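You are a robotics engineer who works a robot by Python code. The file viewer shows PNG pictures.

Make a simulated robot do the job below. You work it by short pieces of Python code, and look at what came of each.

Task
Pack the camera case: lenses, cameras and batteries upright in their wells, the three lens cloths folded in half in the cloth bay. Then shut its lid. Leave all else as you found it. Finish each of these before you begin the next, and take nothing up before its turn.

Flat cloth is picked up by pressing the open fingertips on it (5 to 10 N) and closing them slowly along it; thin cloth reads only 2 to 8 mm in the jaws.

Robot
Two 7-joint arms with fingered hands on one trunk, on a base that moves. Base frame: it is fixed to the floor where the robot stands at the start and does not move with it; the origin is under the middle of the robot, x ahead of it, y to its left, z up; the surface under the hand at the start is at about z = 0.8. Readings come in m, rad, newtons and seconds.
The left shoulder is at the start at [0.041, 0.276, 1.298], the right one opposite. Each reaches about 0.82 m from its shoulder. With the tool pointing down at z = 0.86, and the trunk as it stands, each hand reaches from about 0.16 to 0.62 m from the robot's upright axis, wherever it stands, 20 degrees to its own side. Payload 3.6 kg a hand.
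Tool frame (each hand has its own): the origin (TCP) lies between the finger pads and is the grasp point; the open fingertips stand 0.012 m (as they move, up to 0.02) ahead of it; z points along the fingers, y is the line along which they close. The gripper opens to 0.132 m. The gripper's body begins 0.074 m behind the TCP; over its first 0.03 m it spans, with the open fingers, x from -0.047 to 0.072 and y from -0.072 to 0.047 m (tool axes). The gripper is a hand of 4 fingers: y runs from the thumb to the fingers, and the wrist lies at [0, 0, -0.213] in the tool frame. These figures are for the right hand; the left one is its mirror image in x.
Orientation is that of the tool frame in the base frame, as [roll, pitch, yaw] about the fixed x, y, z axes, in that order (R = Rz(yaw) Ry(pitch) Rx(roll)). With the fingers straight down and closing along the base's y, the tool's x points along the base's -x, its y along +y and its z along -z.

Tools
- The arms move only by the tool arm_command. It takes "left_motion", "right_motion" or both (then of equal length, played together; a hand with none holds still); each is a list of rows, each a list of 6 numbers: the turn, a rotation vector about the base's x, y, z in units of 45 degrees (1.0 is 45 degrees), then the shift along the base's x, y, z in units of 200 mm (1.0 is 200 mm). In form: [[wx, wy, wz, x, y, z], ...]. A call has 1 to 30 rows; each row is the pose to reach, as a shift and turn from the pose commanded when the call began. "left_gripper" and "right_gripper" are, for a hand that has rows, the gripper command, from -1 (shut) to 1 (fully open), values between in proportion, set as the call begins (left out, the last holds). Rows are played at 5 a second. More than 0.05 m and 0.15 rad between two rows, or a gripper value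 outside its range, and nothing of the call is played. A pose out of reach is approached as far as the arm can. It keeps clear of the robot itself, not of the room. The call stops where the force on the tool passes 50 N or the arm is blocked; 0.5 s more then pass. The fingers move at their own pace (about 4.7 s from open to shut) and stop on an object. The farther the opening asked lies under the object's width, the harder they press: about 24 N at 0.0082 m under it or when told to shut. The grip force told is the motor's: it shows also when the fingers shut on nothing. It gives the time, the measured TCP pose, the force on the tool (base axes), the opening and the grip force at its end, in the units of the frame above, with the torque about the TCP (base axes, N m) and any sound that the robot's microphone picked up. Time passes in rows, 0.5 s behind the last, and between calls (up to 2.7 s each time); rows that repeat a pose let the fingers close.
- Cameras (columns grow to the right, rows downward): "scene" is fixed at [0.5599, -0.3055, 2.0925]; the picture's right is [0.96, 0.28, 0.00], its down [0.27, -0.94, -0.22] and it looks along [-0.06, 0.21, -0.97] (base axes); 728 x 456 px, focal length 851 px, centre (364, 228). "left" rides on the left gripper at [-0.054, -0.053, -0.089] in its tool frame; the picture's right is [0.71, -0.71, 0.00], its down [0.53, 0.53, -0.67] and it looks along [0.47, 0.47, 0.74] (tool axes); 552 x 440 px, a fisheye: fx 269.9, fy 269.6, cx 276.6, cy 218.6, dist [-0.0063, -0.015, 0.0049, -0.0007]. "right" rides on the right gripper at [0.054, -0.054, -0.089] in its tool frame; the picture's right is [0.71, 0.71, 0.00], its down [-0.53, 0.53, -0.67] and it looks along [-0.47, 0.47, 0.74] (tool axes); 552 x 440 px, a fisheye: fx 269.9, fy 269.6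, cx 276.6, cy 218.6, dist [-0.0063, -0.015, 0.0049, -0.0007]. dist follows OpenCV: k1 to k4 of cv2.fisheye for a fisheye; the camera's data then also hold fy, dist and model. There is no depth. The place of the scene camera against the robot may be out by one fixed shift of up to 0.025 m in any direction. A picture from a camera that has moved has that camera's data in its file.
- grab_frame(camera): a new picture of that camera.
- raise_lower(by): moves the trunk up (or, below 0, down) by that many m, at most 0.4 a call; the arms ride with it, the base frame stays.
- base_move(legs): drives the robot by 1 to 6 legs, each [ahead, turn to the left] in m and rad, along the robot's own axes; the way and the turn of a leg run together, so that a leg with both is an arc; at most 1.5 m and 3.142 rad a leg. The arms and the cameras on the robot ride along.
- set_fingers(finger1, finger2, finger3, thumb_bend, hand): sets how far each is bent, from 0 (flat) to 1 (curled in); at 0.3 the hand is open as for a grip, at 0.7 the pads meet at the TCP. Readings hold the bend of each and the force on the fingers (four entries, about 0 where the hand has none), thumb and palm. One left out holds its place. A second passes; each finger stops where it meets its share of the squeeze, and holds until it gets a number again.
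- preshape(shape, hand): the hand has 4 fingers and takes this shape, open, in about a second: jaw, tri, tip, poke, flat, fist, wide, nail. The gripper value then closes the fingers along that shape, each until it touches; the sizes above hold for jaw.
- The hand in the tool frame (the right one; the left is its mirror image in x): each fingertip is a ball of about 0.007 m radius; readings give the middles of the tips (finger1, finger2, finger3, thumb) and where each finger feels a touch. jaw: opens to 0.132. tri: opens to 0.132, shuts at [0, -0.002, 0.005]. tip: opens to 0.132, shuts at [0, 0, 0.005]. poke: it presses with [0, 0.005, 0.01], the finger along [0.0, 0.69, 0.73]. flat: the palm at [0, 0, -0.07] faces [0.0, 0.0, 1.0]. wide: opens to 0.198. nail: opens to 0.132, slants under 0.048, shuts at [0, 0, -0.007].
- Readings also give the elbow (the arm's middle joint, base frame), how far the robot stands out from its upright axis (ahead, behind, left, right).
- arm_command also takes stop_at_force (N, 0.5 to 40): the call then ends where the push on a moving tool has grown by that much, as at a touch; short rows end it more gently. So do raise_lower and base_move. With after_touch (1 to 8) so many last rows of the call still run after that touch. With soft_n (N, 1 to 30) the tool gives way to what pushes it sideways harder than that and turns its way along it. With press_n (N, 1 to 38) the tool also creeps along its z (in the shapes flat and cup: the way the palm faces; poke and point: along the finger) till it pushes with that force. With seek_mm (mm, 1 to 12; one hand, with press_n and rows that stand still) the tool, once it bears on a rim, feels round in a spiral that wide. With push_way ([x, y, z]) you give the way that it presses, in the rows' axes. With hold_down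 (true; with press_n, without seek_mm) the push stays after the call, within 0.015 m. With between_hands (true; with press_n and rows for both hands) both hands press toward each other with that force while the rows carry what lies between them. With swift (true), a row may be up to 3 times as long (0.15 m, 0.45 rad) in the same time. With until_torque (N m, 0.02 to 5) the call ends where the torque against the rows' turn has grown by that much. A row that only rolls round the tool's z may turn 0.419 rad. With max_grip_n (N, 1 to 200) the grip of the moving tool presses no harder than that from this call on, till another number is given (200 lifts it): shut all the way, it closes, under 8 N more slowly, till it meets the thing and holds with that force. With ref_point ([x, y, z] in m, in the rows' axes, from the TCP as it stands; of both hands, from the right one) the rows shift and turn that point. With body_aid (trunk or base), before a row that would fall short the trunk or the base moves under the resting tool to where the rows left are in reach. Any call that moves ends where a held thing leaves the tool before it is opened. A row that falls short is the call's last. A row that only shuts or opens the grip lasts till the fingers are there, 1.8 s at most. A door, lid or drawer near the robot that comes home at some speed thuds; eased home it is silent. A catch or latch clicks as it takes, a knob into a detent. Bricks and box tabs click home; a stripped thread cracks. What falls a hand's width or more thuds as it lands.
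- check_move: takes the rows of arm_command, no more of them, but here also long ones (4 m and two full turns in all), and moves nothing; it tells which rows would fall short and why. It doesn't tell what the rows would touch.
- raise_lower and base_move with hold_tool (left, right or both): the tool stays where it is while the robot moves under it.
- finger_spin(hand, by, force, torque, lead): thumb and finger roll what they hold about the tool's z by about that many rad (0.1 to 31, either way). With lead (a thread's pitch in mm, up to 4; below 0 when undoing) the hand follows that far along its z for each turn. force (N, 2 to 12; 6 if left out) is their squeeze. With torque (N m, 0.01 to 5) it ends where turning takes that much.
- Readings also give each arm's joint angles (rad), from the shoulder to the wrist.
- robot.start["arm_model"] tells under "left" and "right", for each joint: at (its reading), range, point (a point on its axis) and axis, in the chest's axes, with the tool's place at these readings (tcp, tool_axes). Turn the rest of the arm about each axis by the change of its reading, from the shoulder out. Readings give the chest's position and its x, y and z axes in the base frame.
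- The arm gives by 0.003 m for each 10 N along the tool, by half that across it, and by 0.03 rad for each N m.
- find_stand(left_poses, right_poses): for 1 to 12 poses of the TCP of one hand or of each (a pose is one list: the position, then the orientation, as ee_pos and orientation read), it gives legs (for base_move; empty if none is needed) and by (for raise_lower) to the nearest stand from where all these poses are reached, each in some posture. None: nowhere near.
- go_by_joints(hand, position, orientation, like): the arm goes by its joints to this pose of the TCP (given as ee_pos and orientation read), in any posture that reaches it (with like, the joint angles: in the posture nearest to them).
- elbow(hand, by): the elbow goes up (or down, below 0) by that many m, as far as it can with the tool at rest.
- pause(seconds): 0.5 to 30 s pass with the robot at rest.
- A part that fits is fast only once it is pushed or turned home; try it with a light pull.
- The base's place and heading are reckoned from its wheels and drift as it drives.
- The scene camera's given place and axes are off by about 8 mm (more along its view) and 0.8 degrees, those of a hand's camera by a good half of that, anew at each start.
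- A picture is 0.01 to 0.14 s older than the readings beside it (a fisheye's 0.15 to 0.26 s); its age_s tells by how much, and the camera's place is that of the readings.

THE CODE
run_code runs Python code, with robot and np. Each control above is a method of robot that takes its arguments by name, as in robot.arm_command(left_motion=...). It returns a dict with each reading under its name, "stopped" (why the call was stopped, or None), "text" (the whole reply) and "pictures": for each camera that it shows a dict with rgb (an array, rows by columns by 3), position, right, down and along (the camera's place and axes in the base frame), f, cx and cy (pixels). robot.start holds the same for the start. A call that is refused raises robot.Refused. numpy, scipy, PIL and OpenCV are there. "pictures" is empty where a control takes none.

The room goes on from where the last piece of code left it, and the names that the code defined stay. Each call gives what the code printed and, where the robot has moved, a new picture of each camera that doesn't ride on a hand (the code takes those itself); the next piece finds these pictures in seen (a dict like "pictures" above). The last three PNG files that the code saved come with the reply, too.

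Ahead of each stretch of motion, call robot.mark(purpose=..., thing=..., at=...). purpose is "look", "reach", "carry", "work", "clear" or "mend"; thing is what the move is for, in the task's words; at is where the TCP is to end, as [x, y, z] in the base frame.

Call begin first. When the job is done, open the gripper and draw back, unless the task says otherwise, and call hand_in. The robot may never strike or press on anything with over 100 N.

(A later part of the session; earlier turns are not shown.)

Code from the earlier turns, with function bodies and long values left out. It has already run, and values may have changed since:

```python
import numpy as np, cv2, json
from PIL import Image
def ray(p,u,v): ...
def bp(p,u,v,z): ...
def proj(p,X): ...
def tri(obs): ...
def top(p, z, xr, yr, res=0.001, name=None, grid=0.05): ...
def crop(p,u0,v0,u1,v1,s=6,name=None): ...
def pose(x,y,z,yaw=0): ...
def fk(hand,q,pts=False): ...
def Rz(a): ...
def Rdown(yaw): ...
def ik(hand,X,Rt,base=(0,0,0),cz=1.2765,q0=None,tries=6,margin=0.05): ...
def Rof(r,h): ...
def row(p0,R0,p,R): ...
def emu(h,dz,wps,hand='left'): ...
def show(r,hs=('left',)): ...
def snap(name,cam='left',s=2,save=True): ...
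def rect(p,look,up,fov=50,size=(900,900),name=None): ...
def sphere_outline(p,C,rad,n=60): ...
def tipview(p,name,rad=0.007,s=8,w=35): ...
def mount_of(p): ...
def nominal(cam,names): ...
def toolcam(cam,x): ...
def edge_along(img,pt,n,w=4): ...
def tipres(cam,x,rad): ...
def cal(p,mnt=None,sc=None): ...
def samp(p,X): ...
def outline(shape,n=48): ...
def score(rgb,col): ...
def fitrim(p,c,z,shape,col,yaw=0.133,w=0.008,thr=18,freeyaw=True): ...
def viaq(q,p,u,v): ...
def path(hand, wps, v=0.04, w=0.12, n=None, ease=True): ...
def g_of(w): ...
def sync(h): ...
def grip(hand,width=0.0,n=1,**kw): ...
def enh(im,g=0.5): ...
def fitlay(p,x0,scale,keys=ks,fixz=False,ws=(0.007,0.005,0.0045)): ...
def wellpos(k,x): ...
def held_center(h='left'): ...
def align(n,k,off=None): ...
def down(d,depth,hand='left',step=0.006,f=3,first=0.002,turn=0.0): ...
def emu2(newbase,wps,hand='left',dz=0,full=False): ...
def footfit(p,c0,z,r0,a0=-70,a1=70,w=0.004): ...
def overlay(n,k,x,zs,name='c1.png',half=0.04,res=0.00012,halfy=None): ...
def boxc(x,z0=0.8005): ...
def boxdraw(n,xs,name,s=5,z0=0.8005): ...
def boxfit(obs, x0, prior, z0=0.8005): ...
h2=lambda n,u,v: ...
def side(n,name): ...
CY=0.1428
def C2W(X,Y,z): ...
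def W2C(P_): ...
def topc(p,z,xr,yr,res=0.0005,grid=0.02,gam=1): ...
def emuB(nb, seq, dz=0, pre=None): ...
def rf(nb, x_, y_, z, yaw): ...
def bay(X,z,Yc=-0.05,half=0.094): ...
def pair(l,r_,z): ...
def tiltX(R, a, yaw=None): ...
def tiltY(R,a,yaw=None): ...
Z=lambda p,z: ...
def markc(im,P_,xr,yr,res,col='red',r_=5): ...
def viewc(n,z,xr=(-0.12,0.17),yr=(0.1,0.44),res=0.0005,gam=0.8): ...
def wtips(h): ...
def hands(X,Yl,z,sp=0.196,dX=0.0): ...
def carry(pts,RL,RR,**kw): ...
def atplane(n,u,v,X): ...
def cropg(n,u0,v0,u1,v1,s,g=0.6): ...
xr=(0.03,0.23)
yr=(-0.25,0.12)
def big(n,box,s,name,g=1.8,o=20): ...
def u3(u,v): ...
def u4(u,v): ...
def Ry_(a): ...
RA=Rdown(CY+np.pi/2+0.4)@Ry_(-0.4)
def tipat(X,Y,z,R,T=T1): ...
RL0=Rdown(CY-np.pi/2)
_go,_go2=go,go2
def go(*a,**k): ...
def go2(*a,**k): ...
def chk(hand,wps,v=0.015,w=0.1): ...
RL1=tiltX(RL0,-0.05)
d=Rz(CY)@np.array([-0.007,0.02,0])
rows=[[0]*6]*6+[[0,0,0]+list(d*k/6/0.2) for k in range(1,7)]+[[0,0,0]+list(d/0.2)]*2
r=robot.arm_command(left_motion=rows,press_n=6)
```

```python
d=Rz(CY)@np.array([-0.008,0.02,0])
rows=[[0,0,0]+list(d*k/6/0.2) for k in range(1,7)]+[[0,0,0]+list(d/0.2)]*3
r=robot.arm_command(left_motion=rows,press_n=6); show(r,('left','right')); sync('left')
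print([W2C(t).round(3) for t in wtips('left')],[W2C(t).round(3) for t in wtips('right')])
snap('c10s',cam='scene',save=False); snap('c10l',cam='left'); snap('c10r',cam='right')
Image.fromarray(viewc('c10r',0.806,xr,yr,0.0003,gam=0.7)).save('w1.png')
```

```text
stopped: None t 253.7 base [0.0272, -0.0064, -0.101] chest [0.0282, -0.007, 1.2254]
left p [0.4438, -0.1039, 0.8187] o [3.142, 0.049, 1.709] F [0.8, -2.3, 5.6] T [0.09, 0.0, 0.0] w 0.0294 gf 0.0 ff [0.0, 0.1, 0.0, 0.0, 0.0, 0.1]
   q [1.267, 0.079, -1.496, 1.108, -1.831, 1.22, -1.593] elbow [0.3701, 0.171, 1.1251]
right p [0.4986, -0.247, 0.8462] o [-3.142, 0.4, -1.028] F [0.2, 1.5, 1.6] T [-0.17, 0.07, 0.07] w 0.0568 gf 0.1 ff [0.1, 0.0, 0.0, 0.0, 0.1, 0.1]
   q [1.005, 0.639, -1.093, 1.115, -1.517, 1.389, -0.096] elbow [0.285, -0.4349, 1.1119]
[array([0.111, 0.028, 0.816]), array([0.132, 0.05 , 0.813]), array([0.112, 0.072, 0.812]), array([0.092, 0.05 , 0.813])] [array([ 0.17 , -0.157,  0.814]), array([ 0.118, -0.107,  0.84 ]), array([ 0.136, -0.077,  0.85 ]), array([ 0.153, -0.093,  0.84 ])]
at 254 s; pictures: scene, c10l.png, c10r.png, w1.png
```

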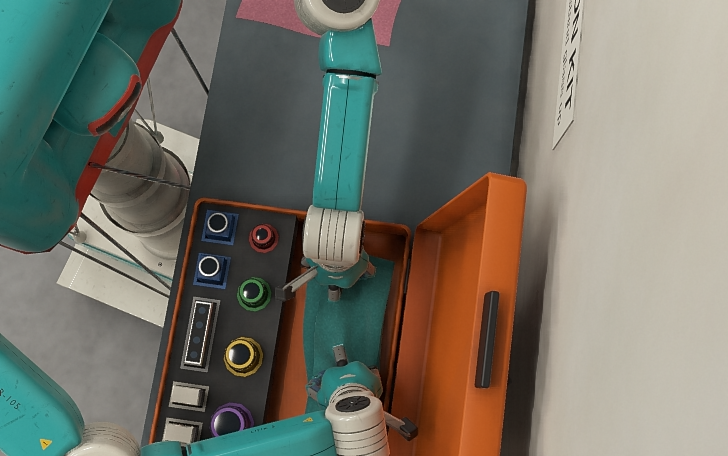

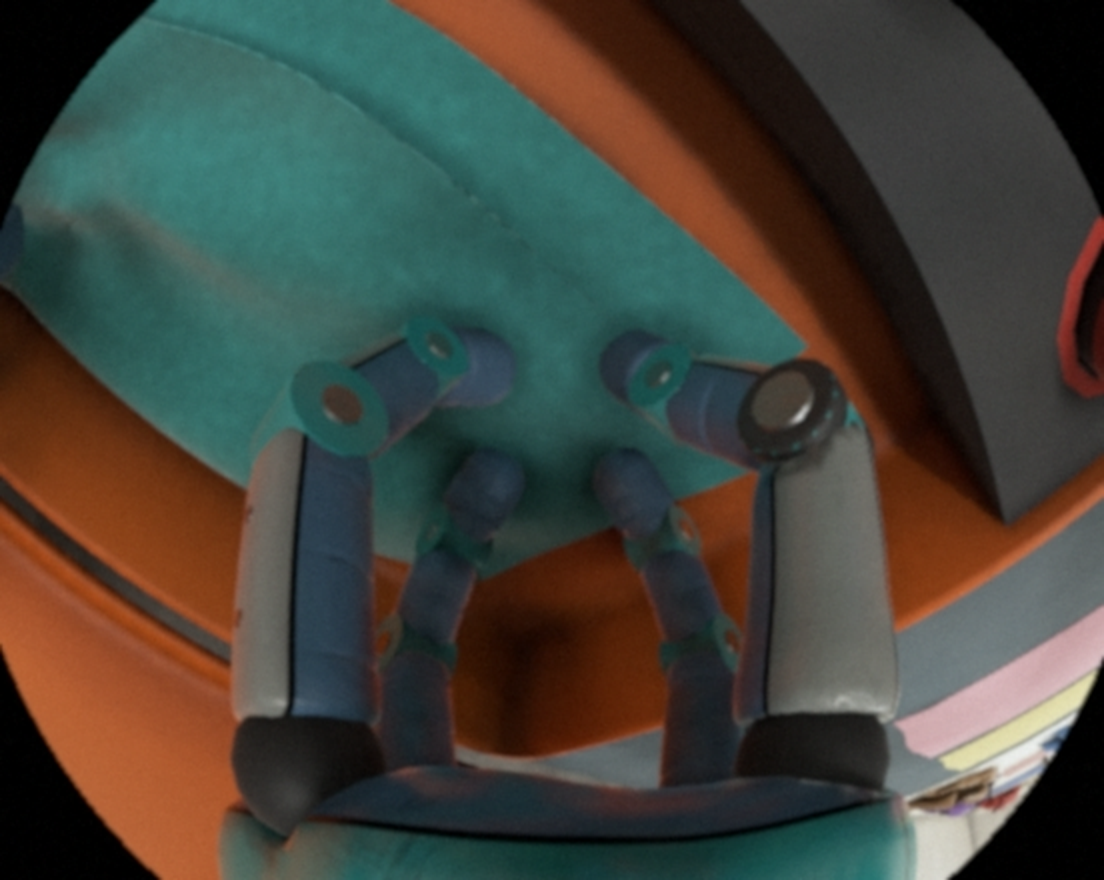

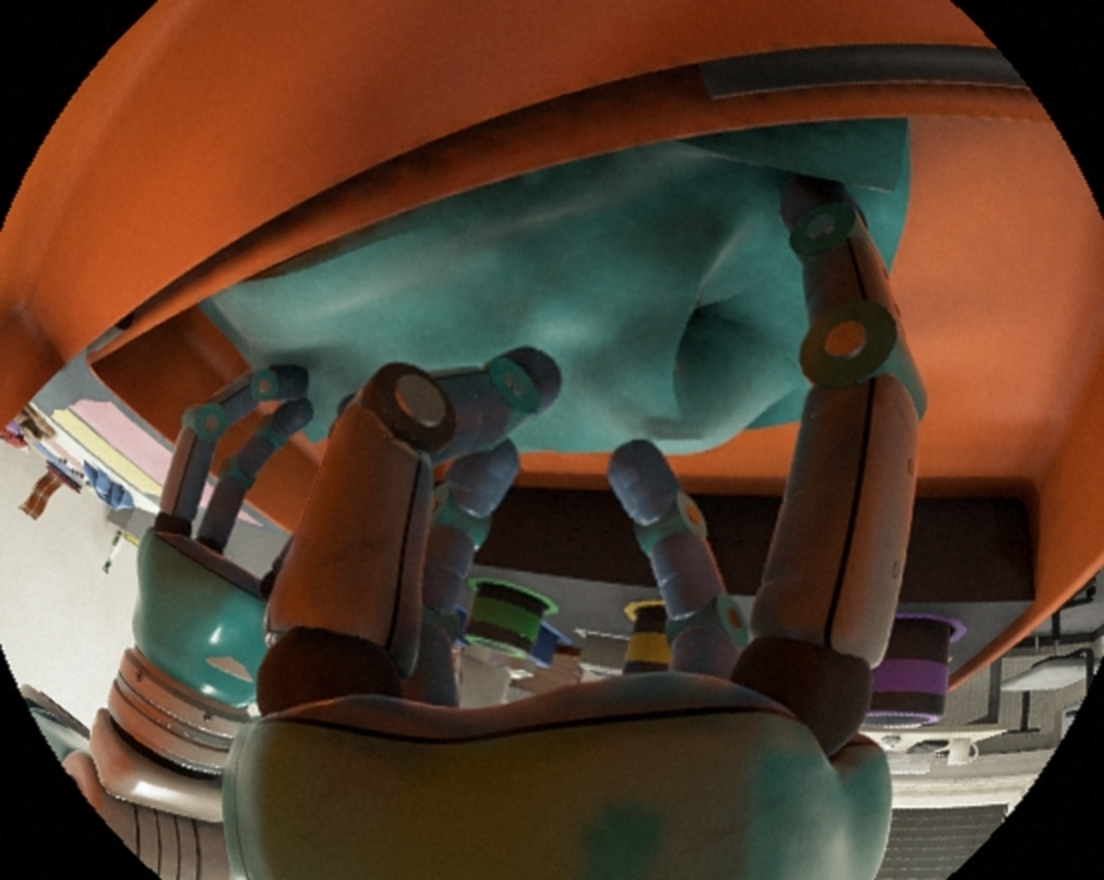

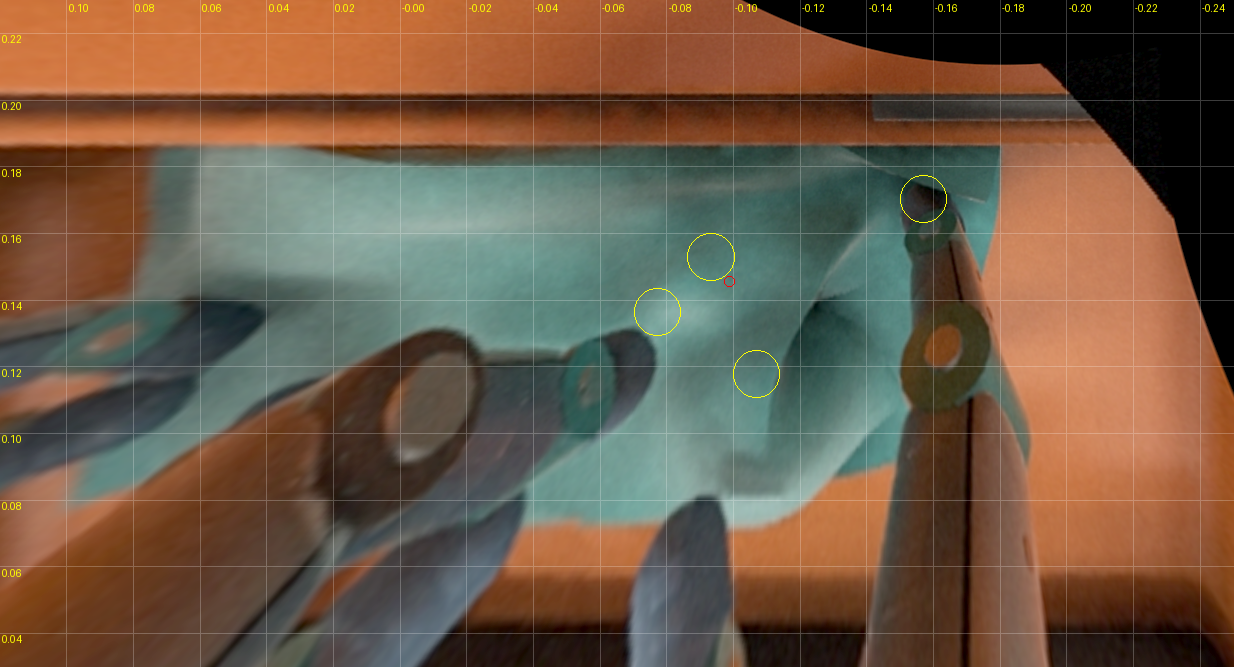

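```python
big('c10r',(290,40,490,240),5,'v2.png',g=1.9,o=10)
sync('right')
RB=Rdown(CY+np.pi/2+0.15)@Ry_(-0.4)
r=go('right',[(tipat(0.168,-0.16,0.835,RA),RA),(tipat(0.15,-0.195,0.865,RB),RB)],v=0.015,w=0.08,hold=3)
snap('c11r',cam='right'); snap('c11s',cam='scene',save=False); snap('c11l',cam='left',save=False)
Image.fromarray(viewc('c11r',0.806,xr,yr,0.0003,gam=0.7)).save('w1.png')
```

```text
stopped: None t 256.0 base [0.0272, -0.0064, -0.101] chest [0.0282, -0.007, 1.2254]
right p [0.4977, -0.2796, 0.8978] o [-3.141, 0.396, -1.278] F [0.3, 0.8, 0.2] T [-0.13, 0.06, 0.03] w 0.0578 gf 0.1 ff [0.0, 0.0, 0.0, 0.1, 0.1, 0.0]
   q [0.991, 0.82, -1.028, 1.326, -1.482, 1.372, 0.19] elbow [0.2621, -0.4818, 1.1358]
at 256 s; pictures: scene, v2.png, c11r.png, w1.png
```

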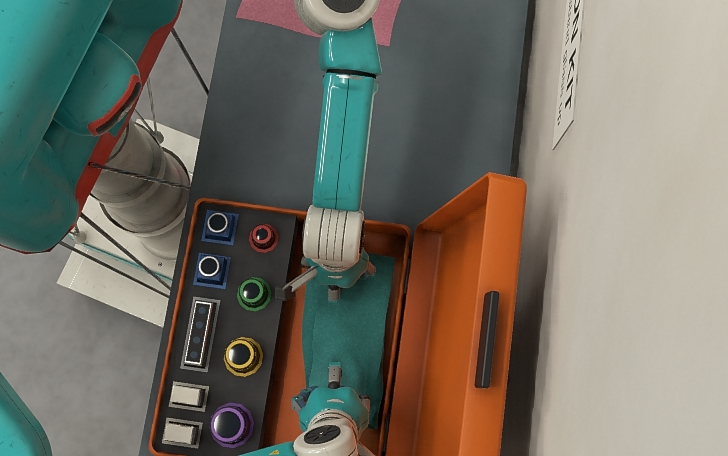

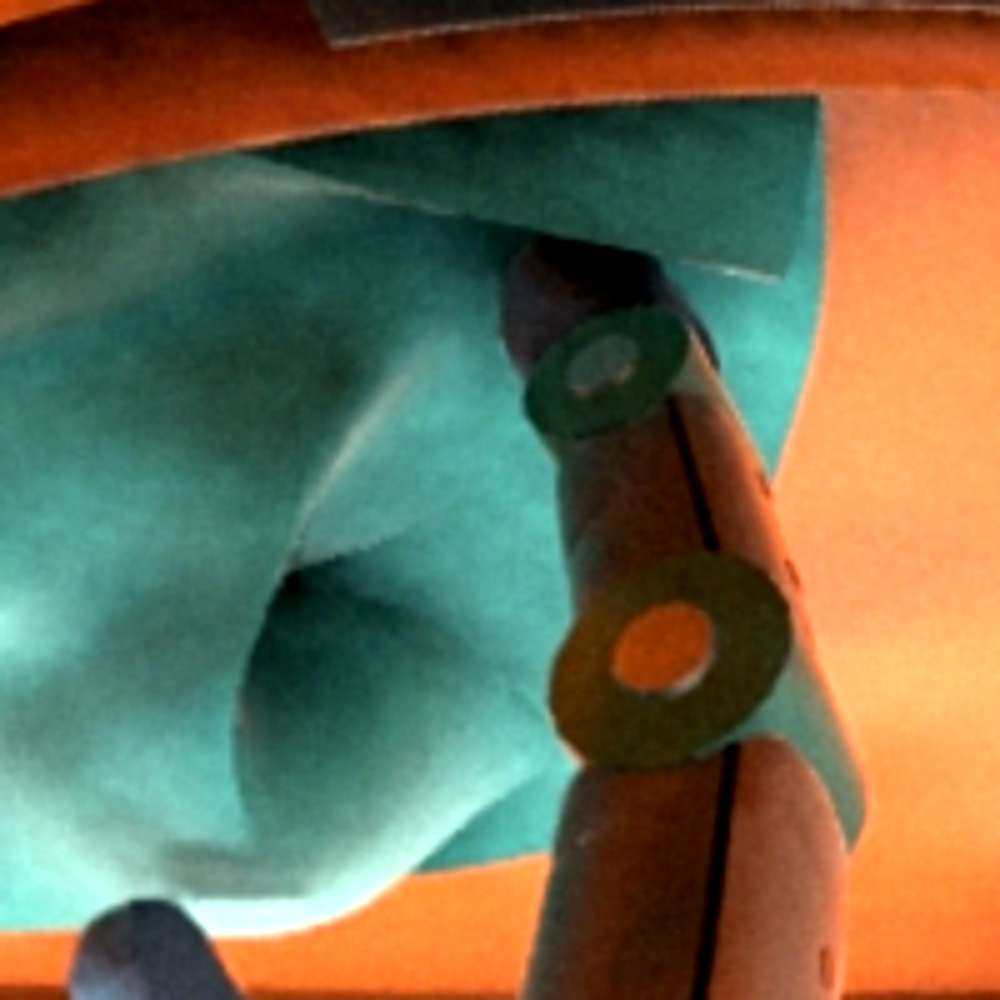

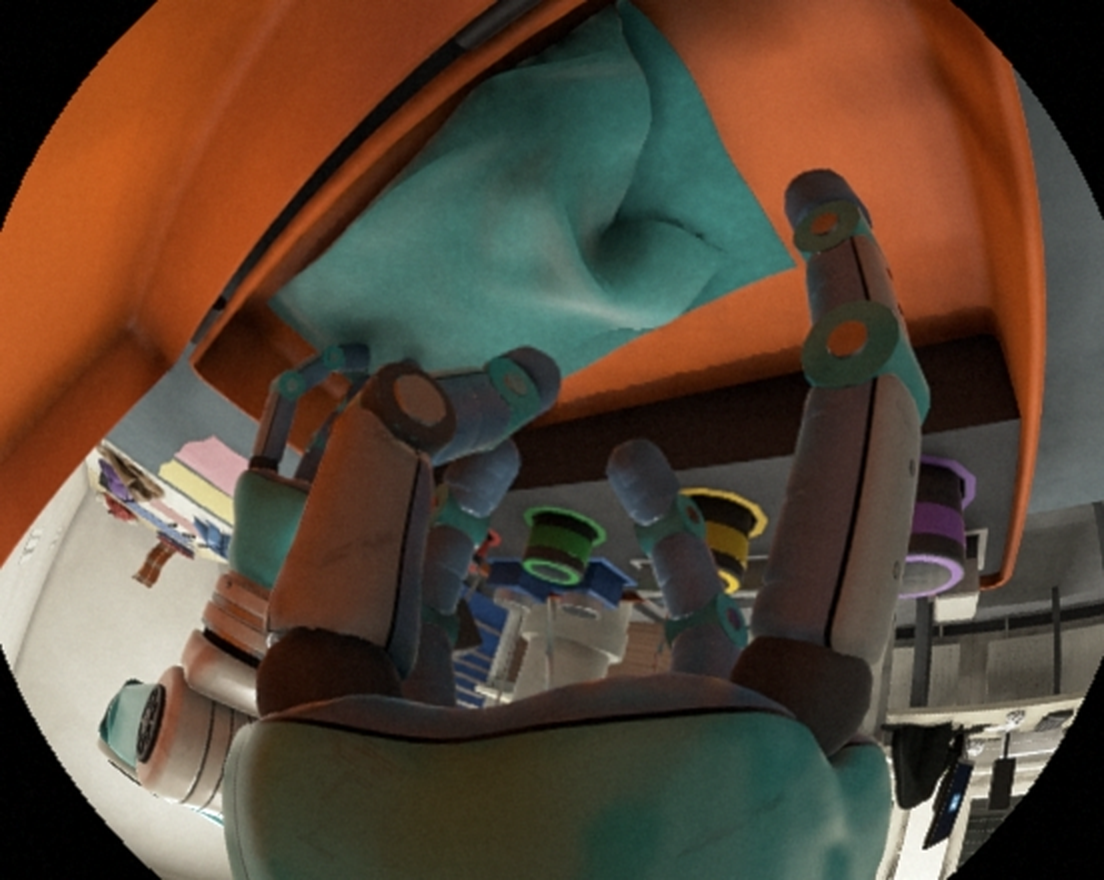

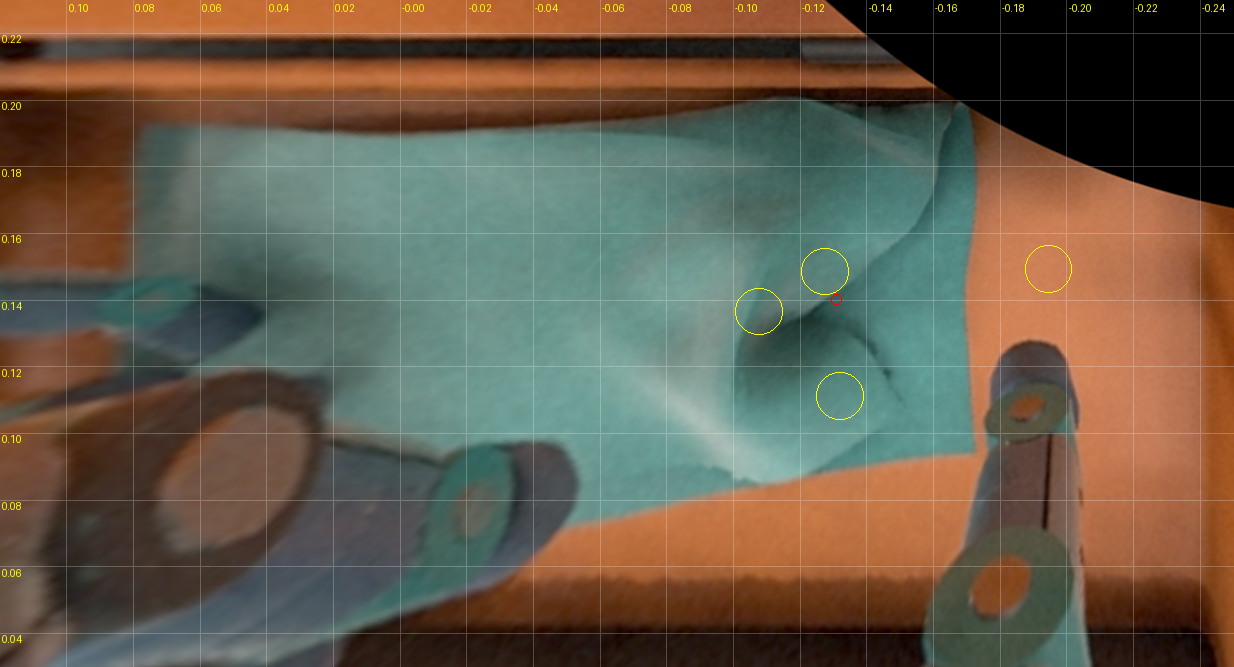

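```python
RR0=Rdown(CY+np.pi/2); RR1=tiltX(RR0,-0.06)
robot.mark(purpose='mend',thing='teal lens cloth (spread the last notch)',at=[float(v) for v in C2W(0.142,-0.139,0.818)])
r=robot.set_fingers(hand='right',thumb_bend=0.62,finger3=0.08)
r=go('right',[(C2W(0.141,-0.14,0.87),RR1),(C2W(0.142,-0.14,0.848),RR1)],n=18,hold=4)
print(r['right_fingertips'],r['right_bend'],[W2C(t).round(4) for t in wtips('right')])
snap('c12r',cam='right'); snap('c12s',cam='scene',save=False)
Image.fromarray(viewc('c12r',0.81,xr,yr,0.0003,gam=0.7)).save('w1.png')
```

```text
stopped: None t 261.8 base [0.0272, -0.0064, -0.101] chest [0.0282, -0.0069, 1.2254]
right p [0.5003, -0.2883, 0.8477] o [3.141, -0.056, -1.426] F [-0.3, 0.6, 0.1] T [-0.09, -0.01, 0.01] w 0.0601 gf 0.0 ff [0.1, 0.0, 0.1, 0.0, 0.0, 0.0]
   q [1.063, 0.731, -1.253, 1.419, -1.902, 1.375, 0.658] elbow [0.2831, -0.455, 1.1359]
[[0.0721, 0.0003, 0.0056], [-0.0006, 0.0287, 0.0067], [-0.0944, 0.0001, -0.0076], [0.0001, -0.0208, 0.0042]] [0.3, 0.57, 0.08, 0.63] [array([ 0.1412, -0.2121,  0.8461]), array([ 0.1126, -0.1397,  0.841 ]), array([ 0.1411, -0.0452,  0.85  ]), array([ 0.1621, -0.1401,  0.8435])]
at 262 s; pictures: scene, c12r.png, w1.png
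```

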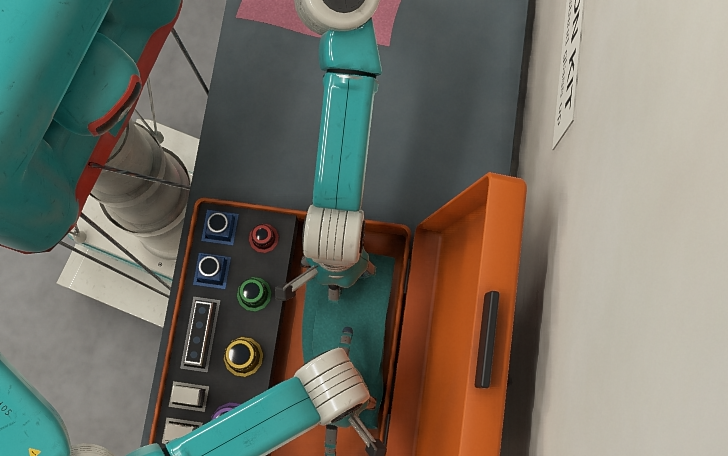

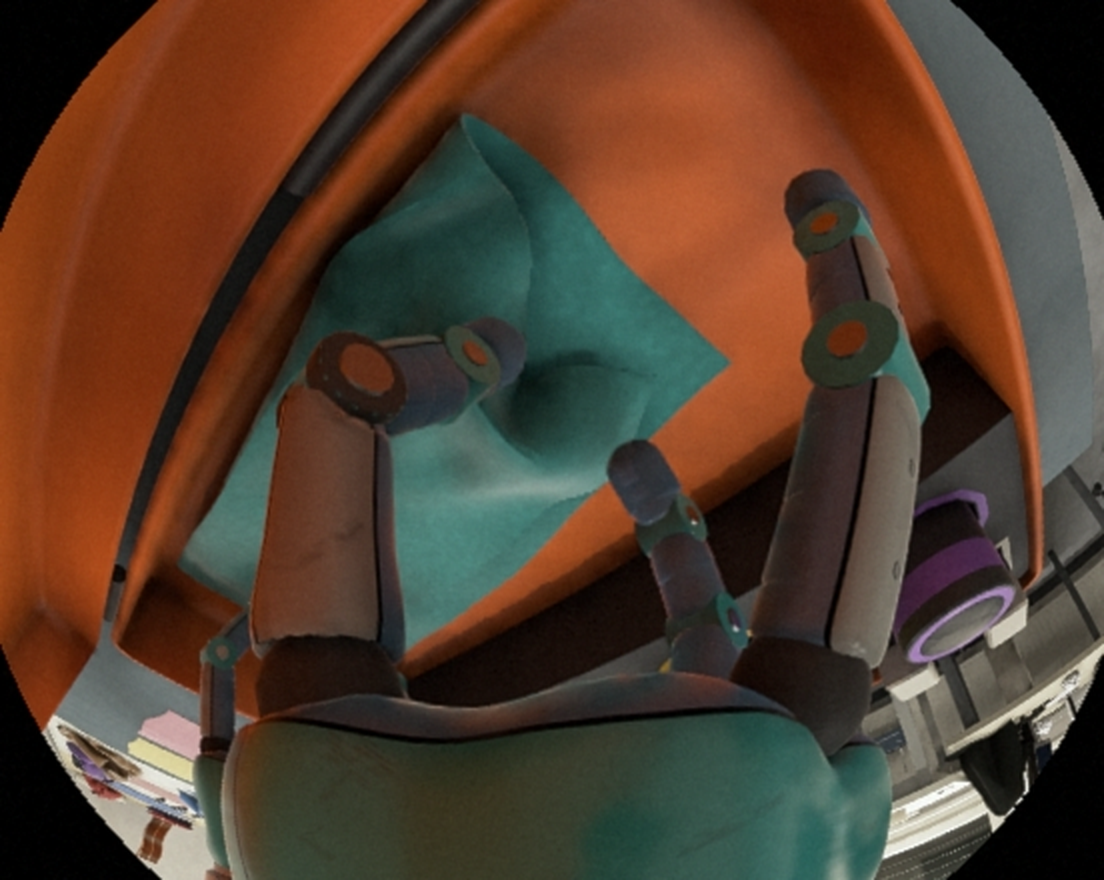

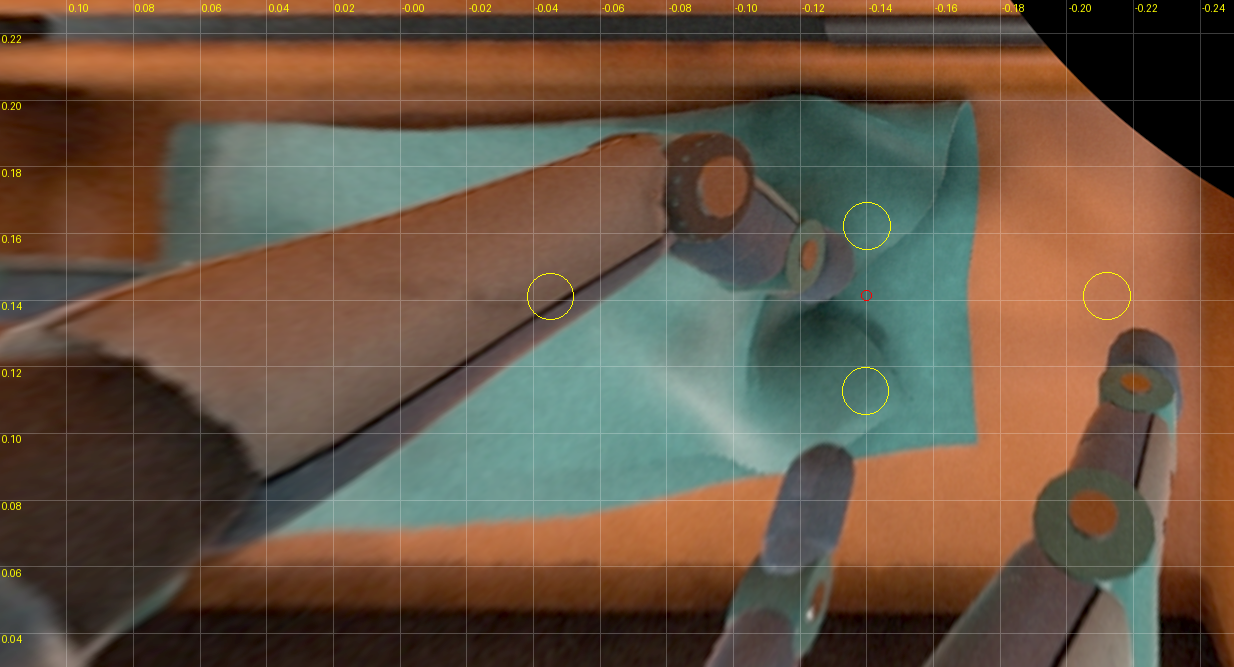

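```python
RR2=tiltY(RR1,0.03)
r=go('right',[(C2W(0.1425,-0.139,0.822),RR2)],v=0.01)
d=Rz(CY)@np.array([-0.035,-0.005,0])
rows=[[0]*6]*6+[[0,0,0]+list(d*k/8/0.2) for k in range(1,9)]+[[0,0,0]+list(d/0.2)]*3
r=robot.arm_command(right_motion=rows,press_n=4,push_way=[0,0,-1]); show(r,('left','right')); sync('right')
print(r['right_fingertips'],r['right_bend'],[W2C(t).round(4) for t in wtips('right')])
snap('c13r',cam='right'); snap('c13s',cam='scene',save=False)
Image.fromarray(viewc('c13r',0.808,xr,yr,0.0003,gam=0.7)).save('w1.png')
```

```text
stopped: None t 263.3 base [0.0272, -0.0064, -0.101] chest [0.0282, -0.0069, 1.2254]
right p [0.5012, -0.2874, 0.8216] o [3.112, -0.059, -1.424] F [0.0, 0.6, 0.1] T [-0.1, 0.02, 0.02] w 0.0601 gf 0.0 ff [0.0, 0.0, 0.0, 0.0, 0.0, 0.1]
   q [1.044, 0.677, -1.274, 1.323, -1.908, 1.353, 0.618] elbow [0.286, -0.4421, 1.1229]
stopped: None t 266.8 base [0.0272, -0.0064, -0.101] chest [0.028, -0.0067, 1.2254]
left p [0.4433, -0.1029, 0.8186] o [-3.14, 0.047, 1.71] F [-0.1, 0.2, 5.3] T [0.1, 0.02, 0.02] w 0.029 gf 0.2 ff [0.0, 0.0, 0.0, 0.0, 0.1, 0.0]
   q [1.267, 0.08, -1.496, 1.11, -1.829, 1.223, -1.593] elbow [0.3702, 0.1723, 1.1261]
right p [0.4681, -0.2967, 0.819] o [3.117, -0.06, -1.424] F [1.1, 1.2, 4.6] T [-0.07, -0.07, 0.01] w 0.0597 gf 0.0 ff [0.0, 0.1, 0.1, 0.0, 0.1, 0.0]
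   q [0.995, 0.768, -1.281, 1.497, -1.941, 1.346, 0.7] elbow [0.2672, -0.468, 1.123]
[[0.0721, 0.0003, 0.0056], [0.0, 0.0277, 0.0044], [-0.0944, 0.0001, -0.0076], [-0.0004, -0.019, 0.0056]] [0.3, 0.57, 0.08, 0.62] [array([ 0.1081, -0.2159,  0.8177]), array([ 0.0805, -0.1439,  0.8153]), array([ 0.108 , -0.0489,  0.8209]), array([ 0.1271, -0.1435,  0.8129])]
at 267 s; pictures: scene, c13r.png, w1.png
```

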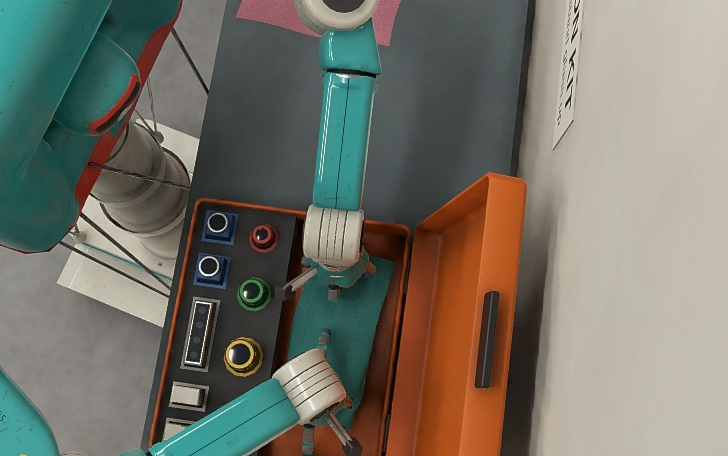

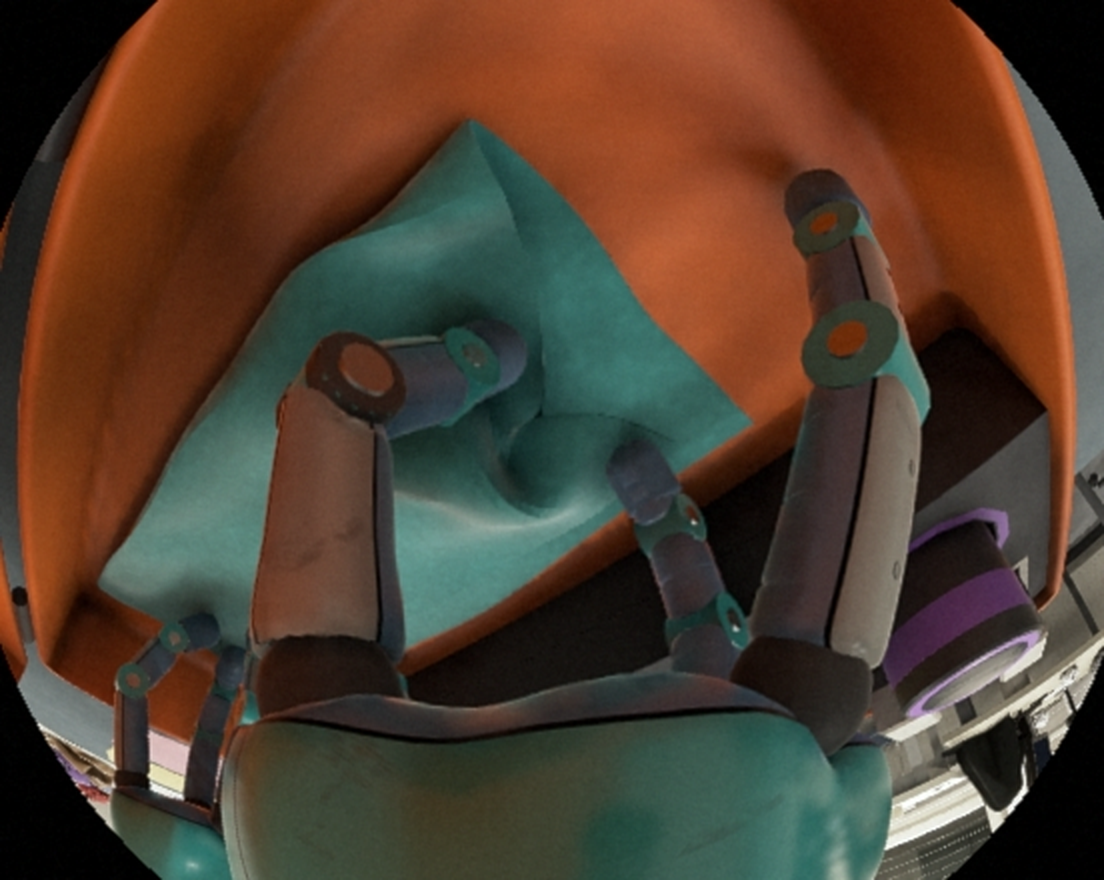

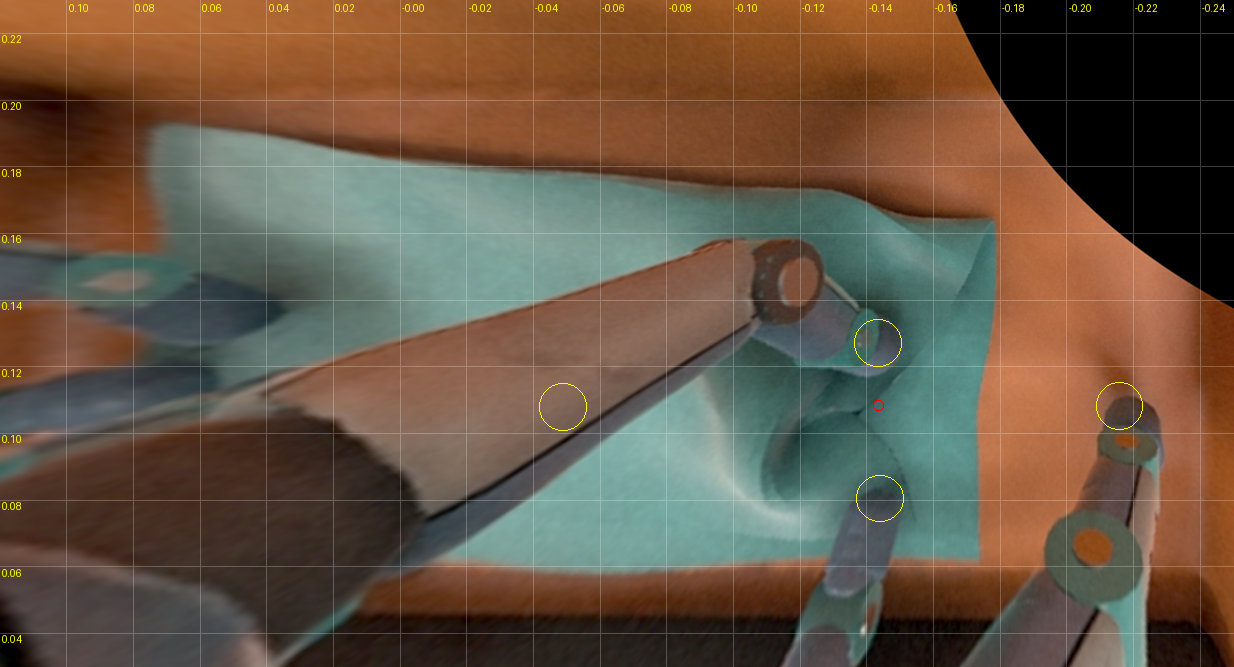

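```python
rv=-0.025*np.array([-np.sin(CY),np.cos(CY),0])/(np.pi/4)
r=robot.arm_command(right_motion=[list(rv*k/2)+[0,0,0] for k in (1,2,2)],press_n=4,push_way=[0,0,-1]); show(r,('right',))
r=robot.set_fingers(hand='right',thumb_bend=0.42); show(r,('right',))
r=robot.arm_command(right_motion=[[0]*6]*9,press_n=4,push_way=[0,0,-1]); show(r,('left','right')); sync('right')
print(r['right_fingertips'],r['right_bend'],[W2C(t).round(4) for t in wtips('right')])
snap('c14r',cam='right'); snap('c14s',cam='scene',save=False)
Image.fromarray(viewc('c14r',0.808,xr,yr,0.0003,gam=0.7)).save('w1.png')
```

```text
stopped: None t 267.7 base [0.0272, -0.0064, -0.101] chest [0.0277, -0.0067, 1.2253]
right p [0.4673, -0.2968, 0.819] o [3.135, -0.058, -1.426] F [-0.5, 0.5, 4.8] T [-0.09, 0.03, 0.01] w 0.0601 gf 0.0 ff [0.0, 0.1, 0.1, 0.0, 0.0, 0.0]
   q [0.988, 0.778, -1.281, 1.518, -1.955, 1.332, 0.712] elbow [0.2641, -0.472, 1.122]
stopped: None t 268.6 base [0.0272, -0.0064, -0.101] chest [0.0277, -0.0067, 1.2253]
right p [0.467, -0.2966, 0.8186] o [3.135, -0.056, -1.426] F [-0.7, 0.9, 4.1] T [-0.09, 0.12, 0.01] w 0.0742 gf 0.0 ff [0.2, 0.0, 0.0, 0.0, 0.0, 0.0]
   q [0.988, 0.778, -1.281, 1.518, -1.955, 1.332, 0.712] elbow [0.2641, -0.472, 1.122]
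stopped: None t 270.7 base [0.0272, -0.0064, -0.101] chest [0.0277, -0.0068, 1.2253]
left p [0.4433, -0.1029, 0.8186] o [-3.14, 0.047, 1.71] F [-0.2, -0.2, 4.5] T [0.09, 0.02, 0.02] w 0.029 gf 0.0 ff [0.1, 0.0, 0.0, 0.0, 0.0, 0.0]
   q [1.267, 0.08, -1.496, 1.11, -1.829, 1.223, -1.593] elbow [0.3701, 0.1719, 1.1261]
right p [0.4671, -0.2966, 0.8186] o [3.133, -0.058, -1.426] F [-0.6, 1.0, 4.0] T [-0.11, 0.11, 0.01] w 0.0746 gf 0.0 ff [0.1, 0.0, 0.1, 0.0, 0.1, 0.0]
   q [0.988, 0.777, -1.281, 1.517, -1.953, 1.333, 0.71] elbow [0.2651, -0.4709, 1.1219]
[[0.0721, 0.0003, 0.0056], [-0.0002, 0.0274, 0.005], [-0.0944, 0.0001, -0.0076], [0.0006, -0.0525, 0.0049]] [0.3, 0.58, 0.08, 0.43] [array([ 0.1071, -0.2156,  0.8172]), array([ 0.0799, -0.1435,  0.8138]), array([ 0.1071, -0.0486,  0.8207]), array([ 0.1598, -0.1441,  0.8133])]
at 271 s; pictures: scene, c14r.png, w1.png
```

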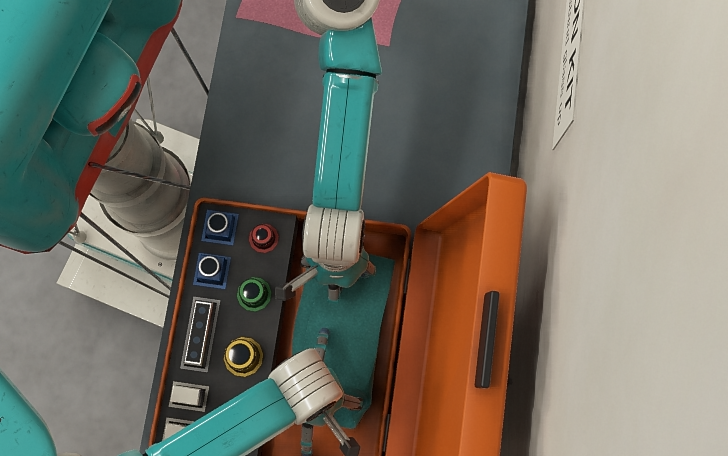

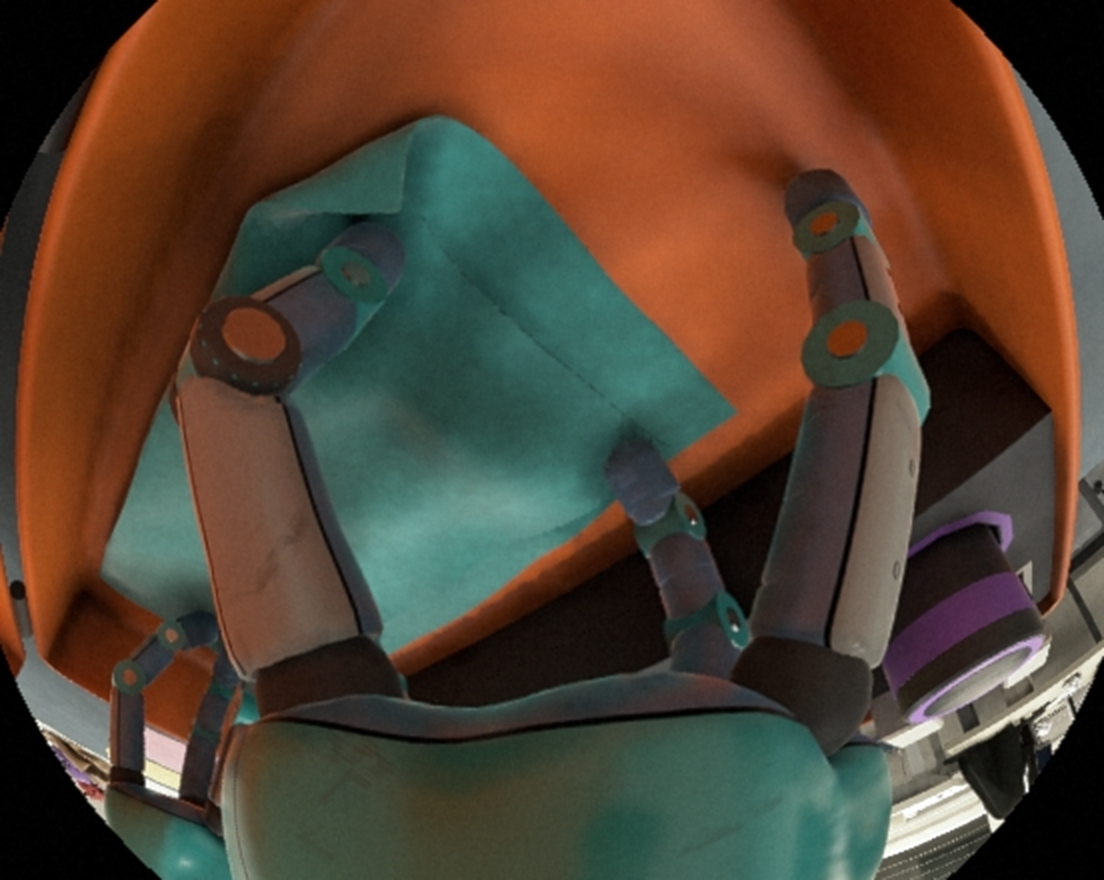

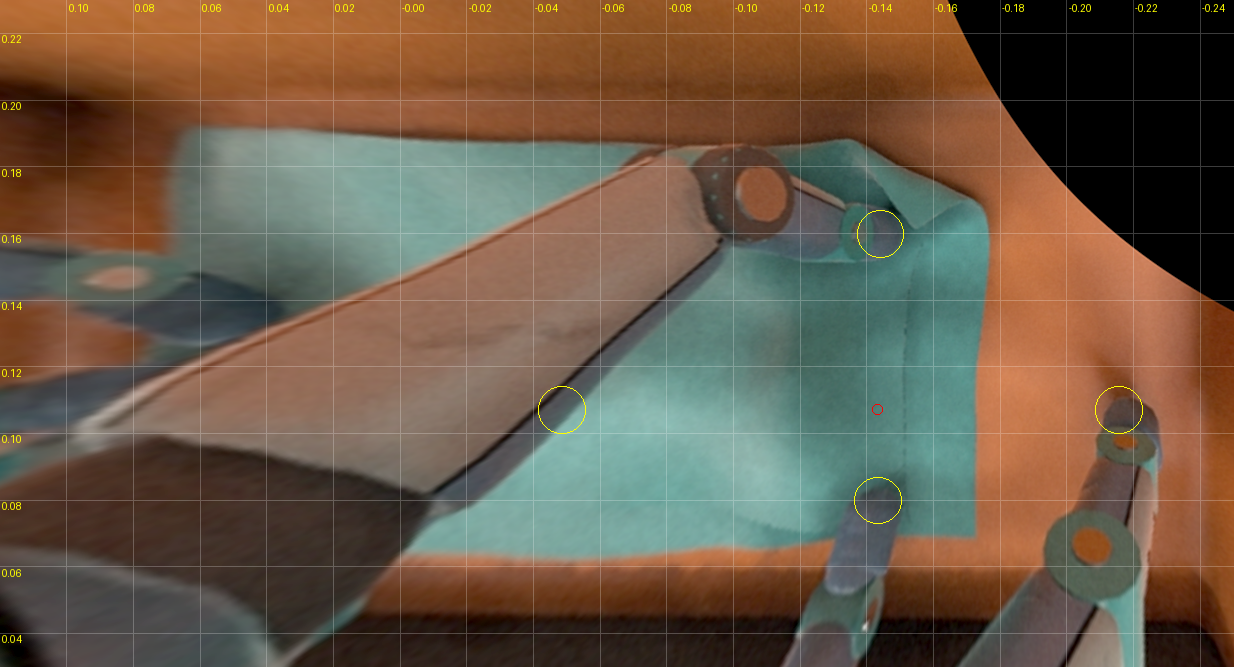

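```python
robot.mark(purpose='clear',thing='teal lens cloth',at=[float(v) for v in C2W(0.10,0.07,0.93)])
sync('left'); sync('right')
r=go2([(C2W(0.111,0.051,0.85),RL0),(C2W(0.10,0.075,0.93),RL0)],[(C2W(0.107,-0.144,0.85),RR1),(C2W(0.11,-0.16,0.93),RR0)],v=0.025,hold=3)
snap('c15s',cam='scene'); snap('c15r',cam='right'); snap('c15l',cam='left')
```

```text
stopped: stopped in row 3 (right hand): the held thing left the tool; the commanded pose is now the measured one t 271.6 base [0.0272, -0.0064, -0.101] chest [0.0284, -0.0071, 1.2257]
left p [0.4431, -0.103, 0.8542] o [3.135, 0.01, 1.709] F [-0.3, 0.3, -0.1] T [-0.06, -0.02, 0.01] w 0.029 gf 0.1 ff [0.0, 0.0, 0.1, 0.0, 0.0, 0.1]
   q [1.333, 0.101, -1.471, 1.171, -1.792, 1.306, -1.553] elbow [0.378, 0.1711, 1.147]
right p [0.467, -0.2991, 0.8532] o [-3.136, -0.06, -1.426] F [-0.1, 0.6, -0.2] T [-0.09, 0.03, 0.02] w 0.0746 gf 0.1 ff [0.0, 0.1, 0.1, 0.0, 0.0, 0.0]
   q [1.023, 0.834, -1.253, 1.607, -1.925, 1.382, 0.74] elbow [0.2629, -0.4829, 1.14]
  >> stopped in row 3 (right hand): the held thing left the tool; the commanded pose is now the measured one
left tips [[-0.0227, -0.0002, 0.0043], [-0.0002, 0.0206, 0.0057], [0.0215, 0.0, 0.0062], [-0.0002, -0.0198, 0.0054]] [0.61, 0.62, 0.6, 0.62]
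right tips [[0.0721, 0.0003, 0.0056], [-0.0006, 0.0279, 0.0048], [-0.0944, 0.0001, -0.0076], [0.0006, -0.0525, 0.0049]] [0.3, 0.57, 0.08, 0.43]
at 272 s; pictures: scene, c15s.png, c15r.png, c15l.png
```

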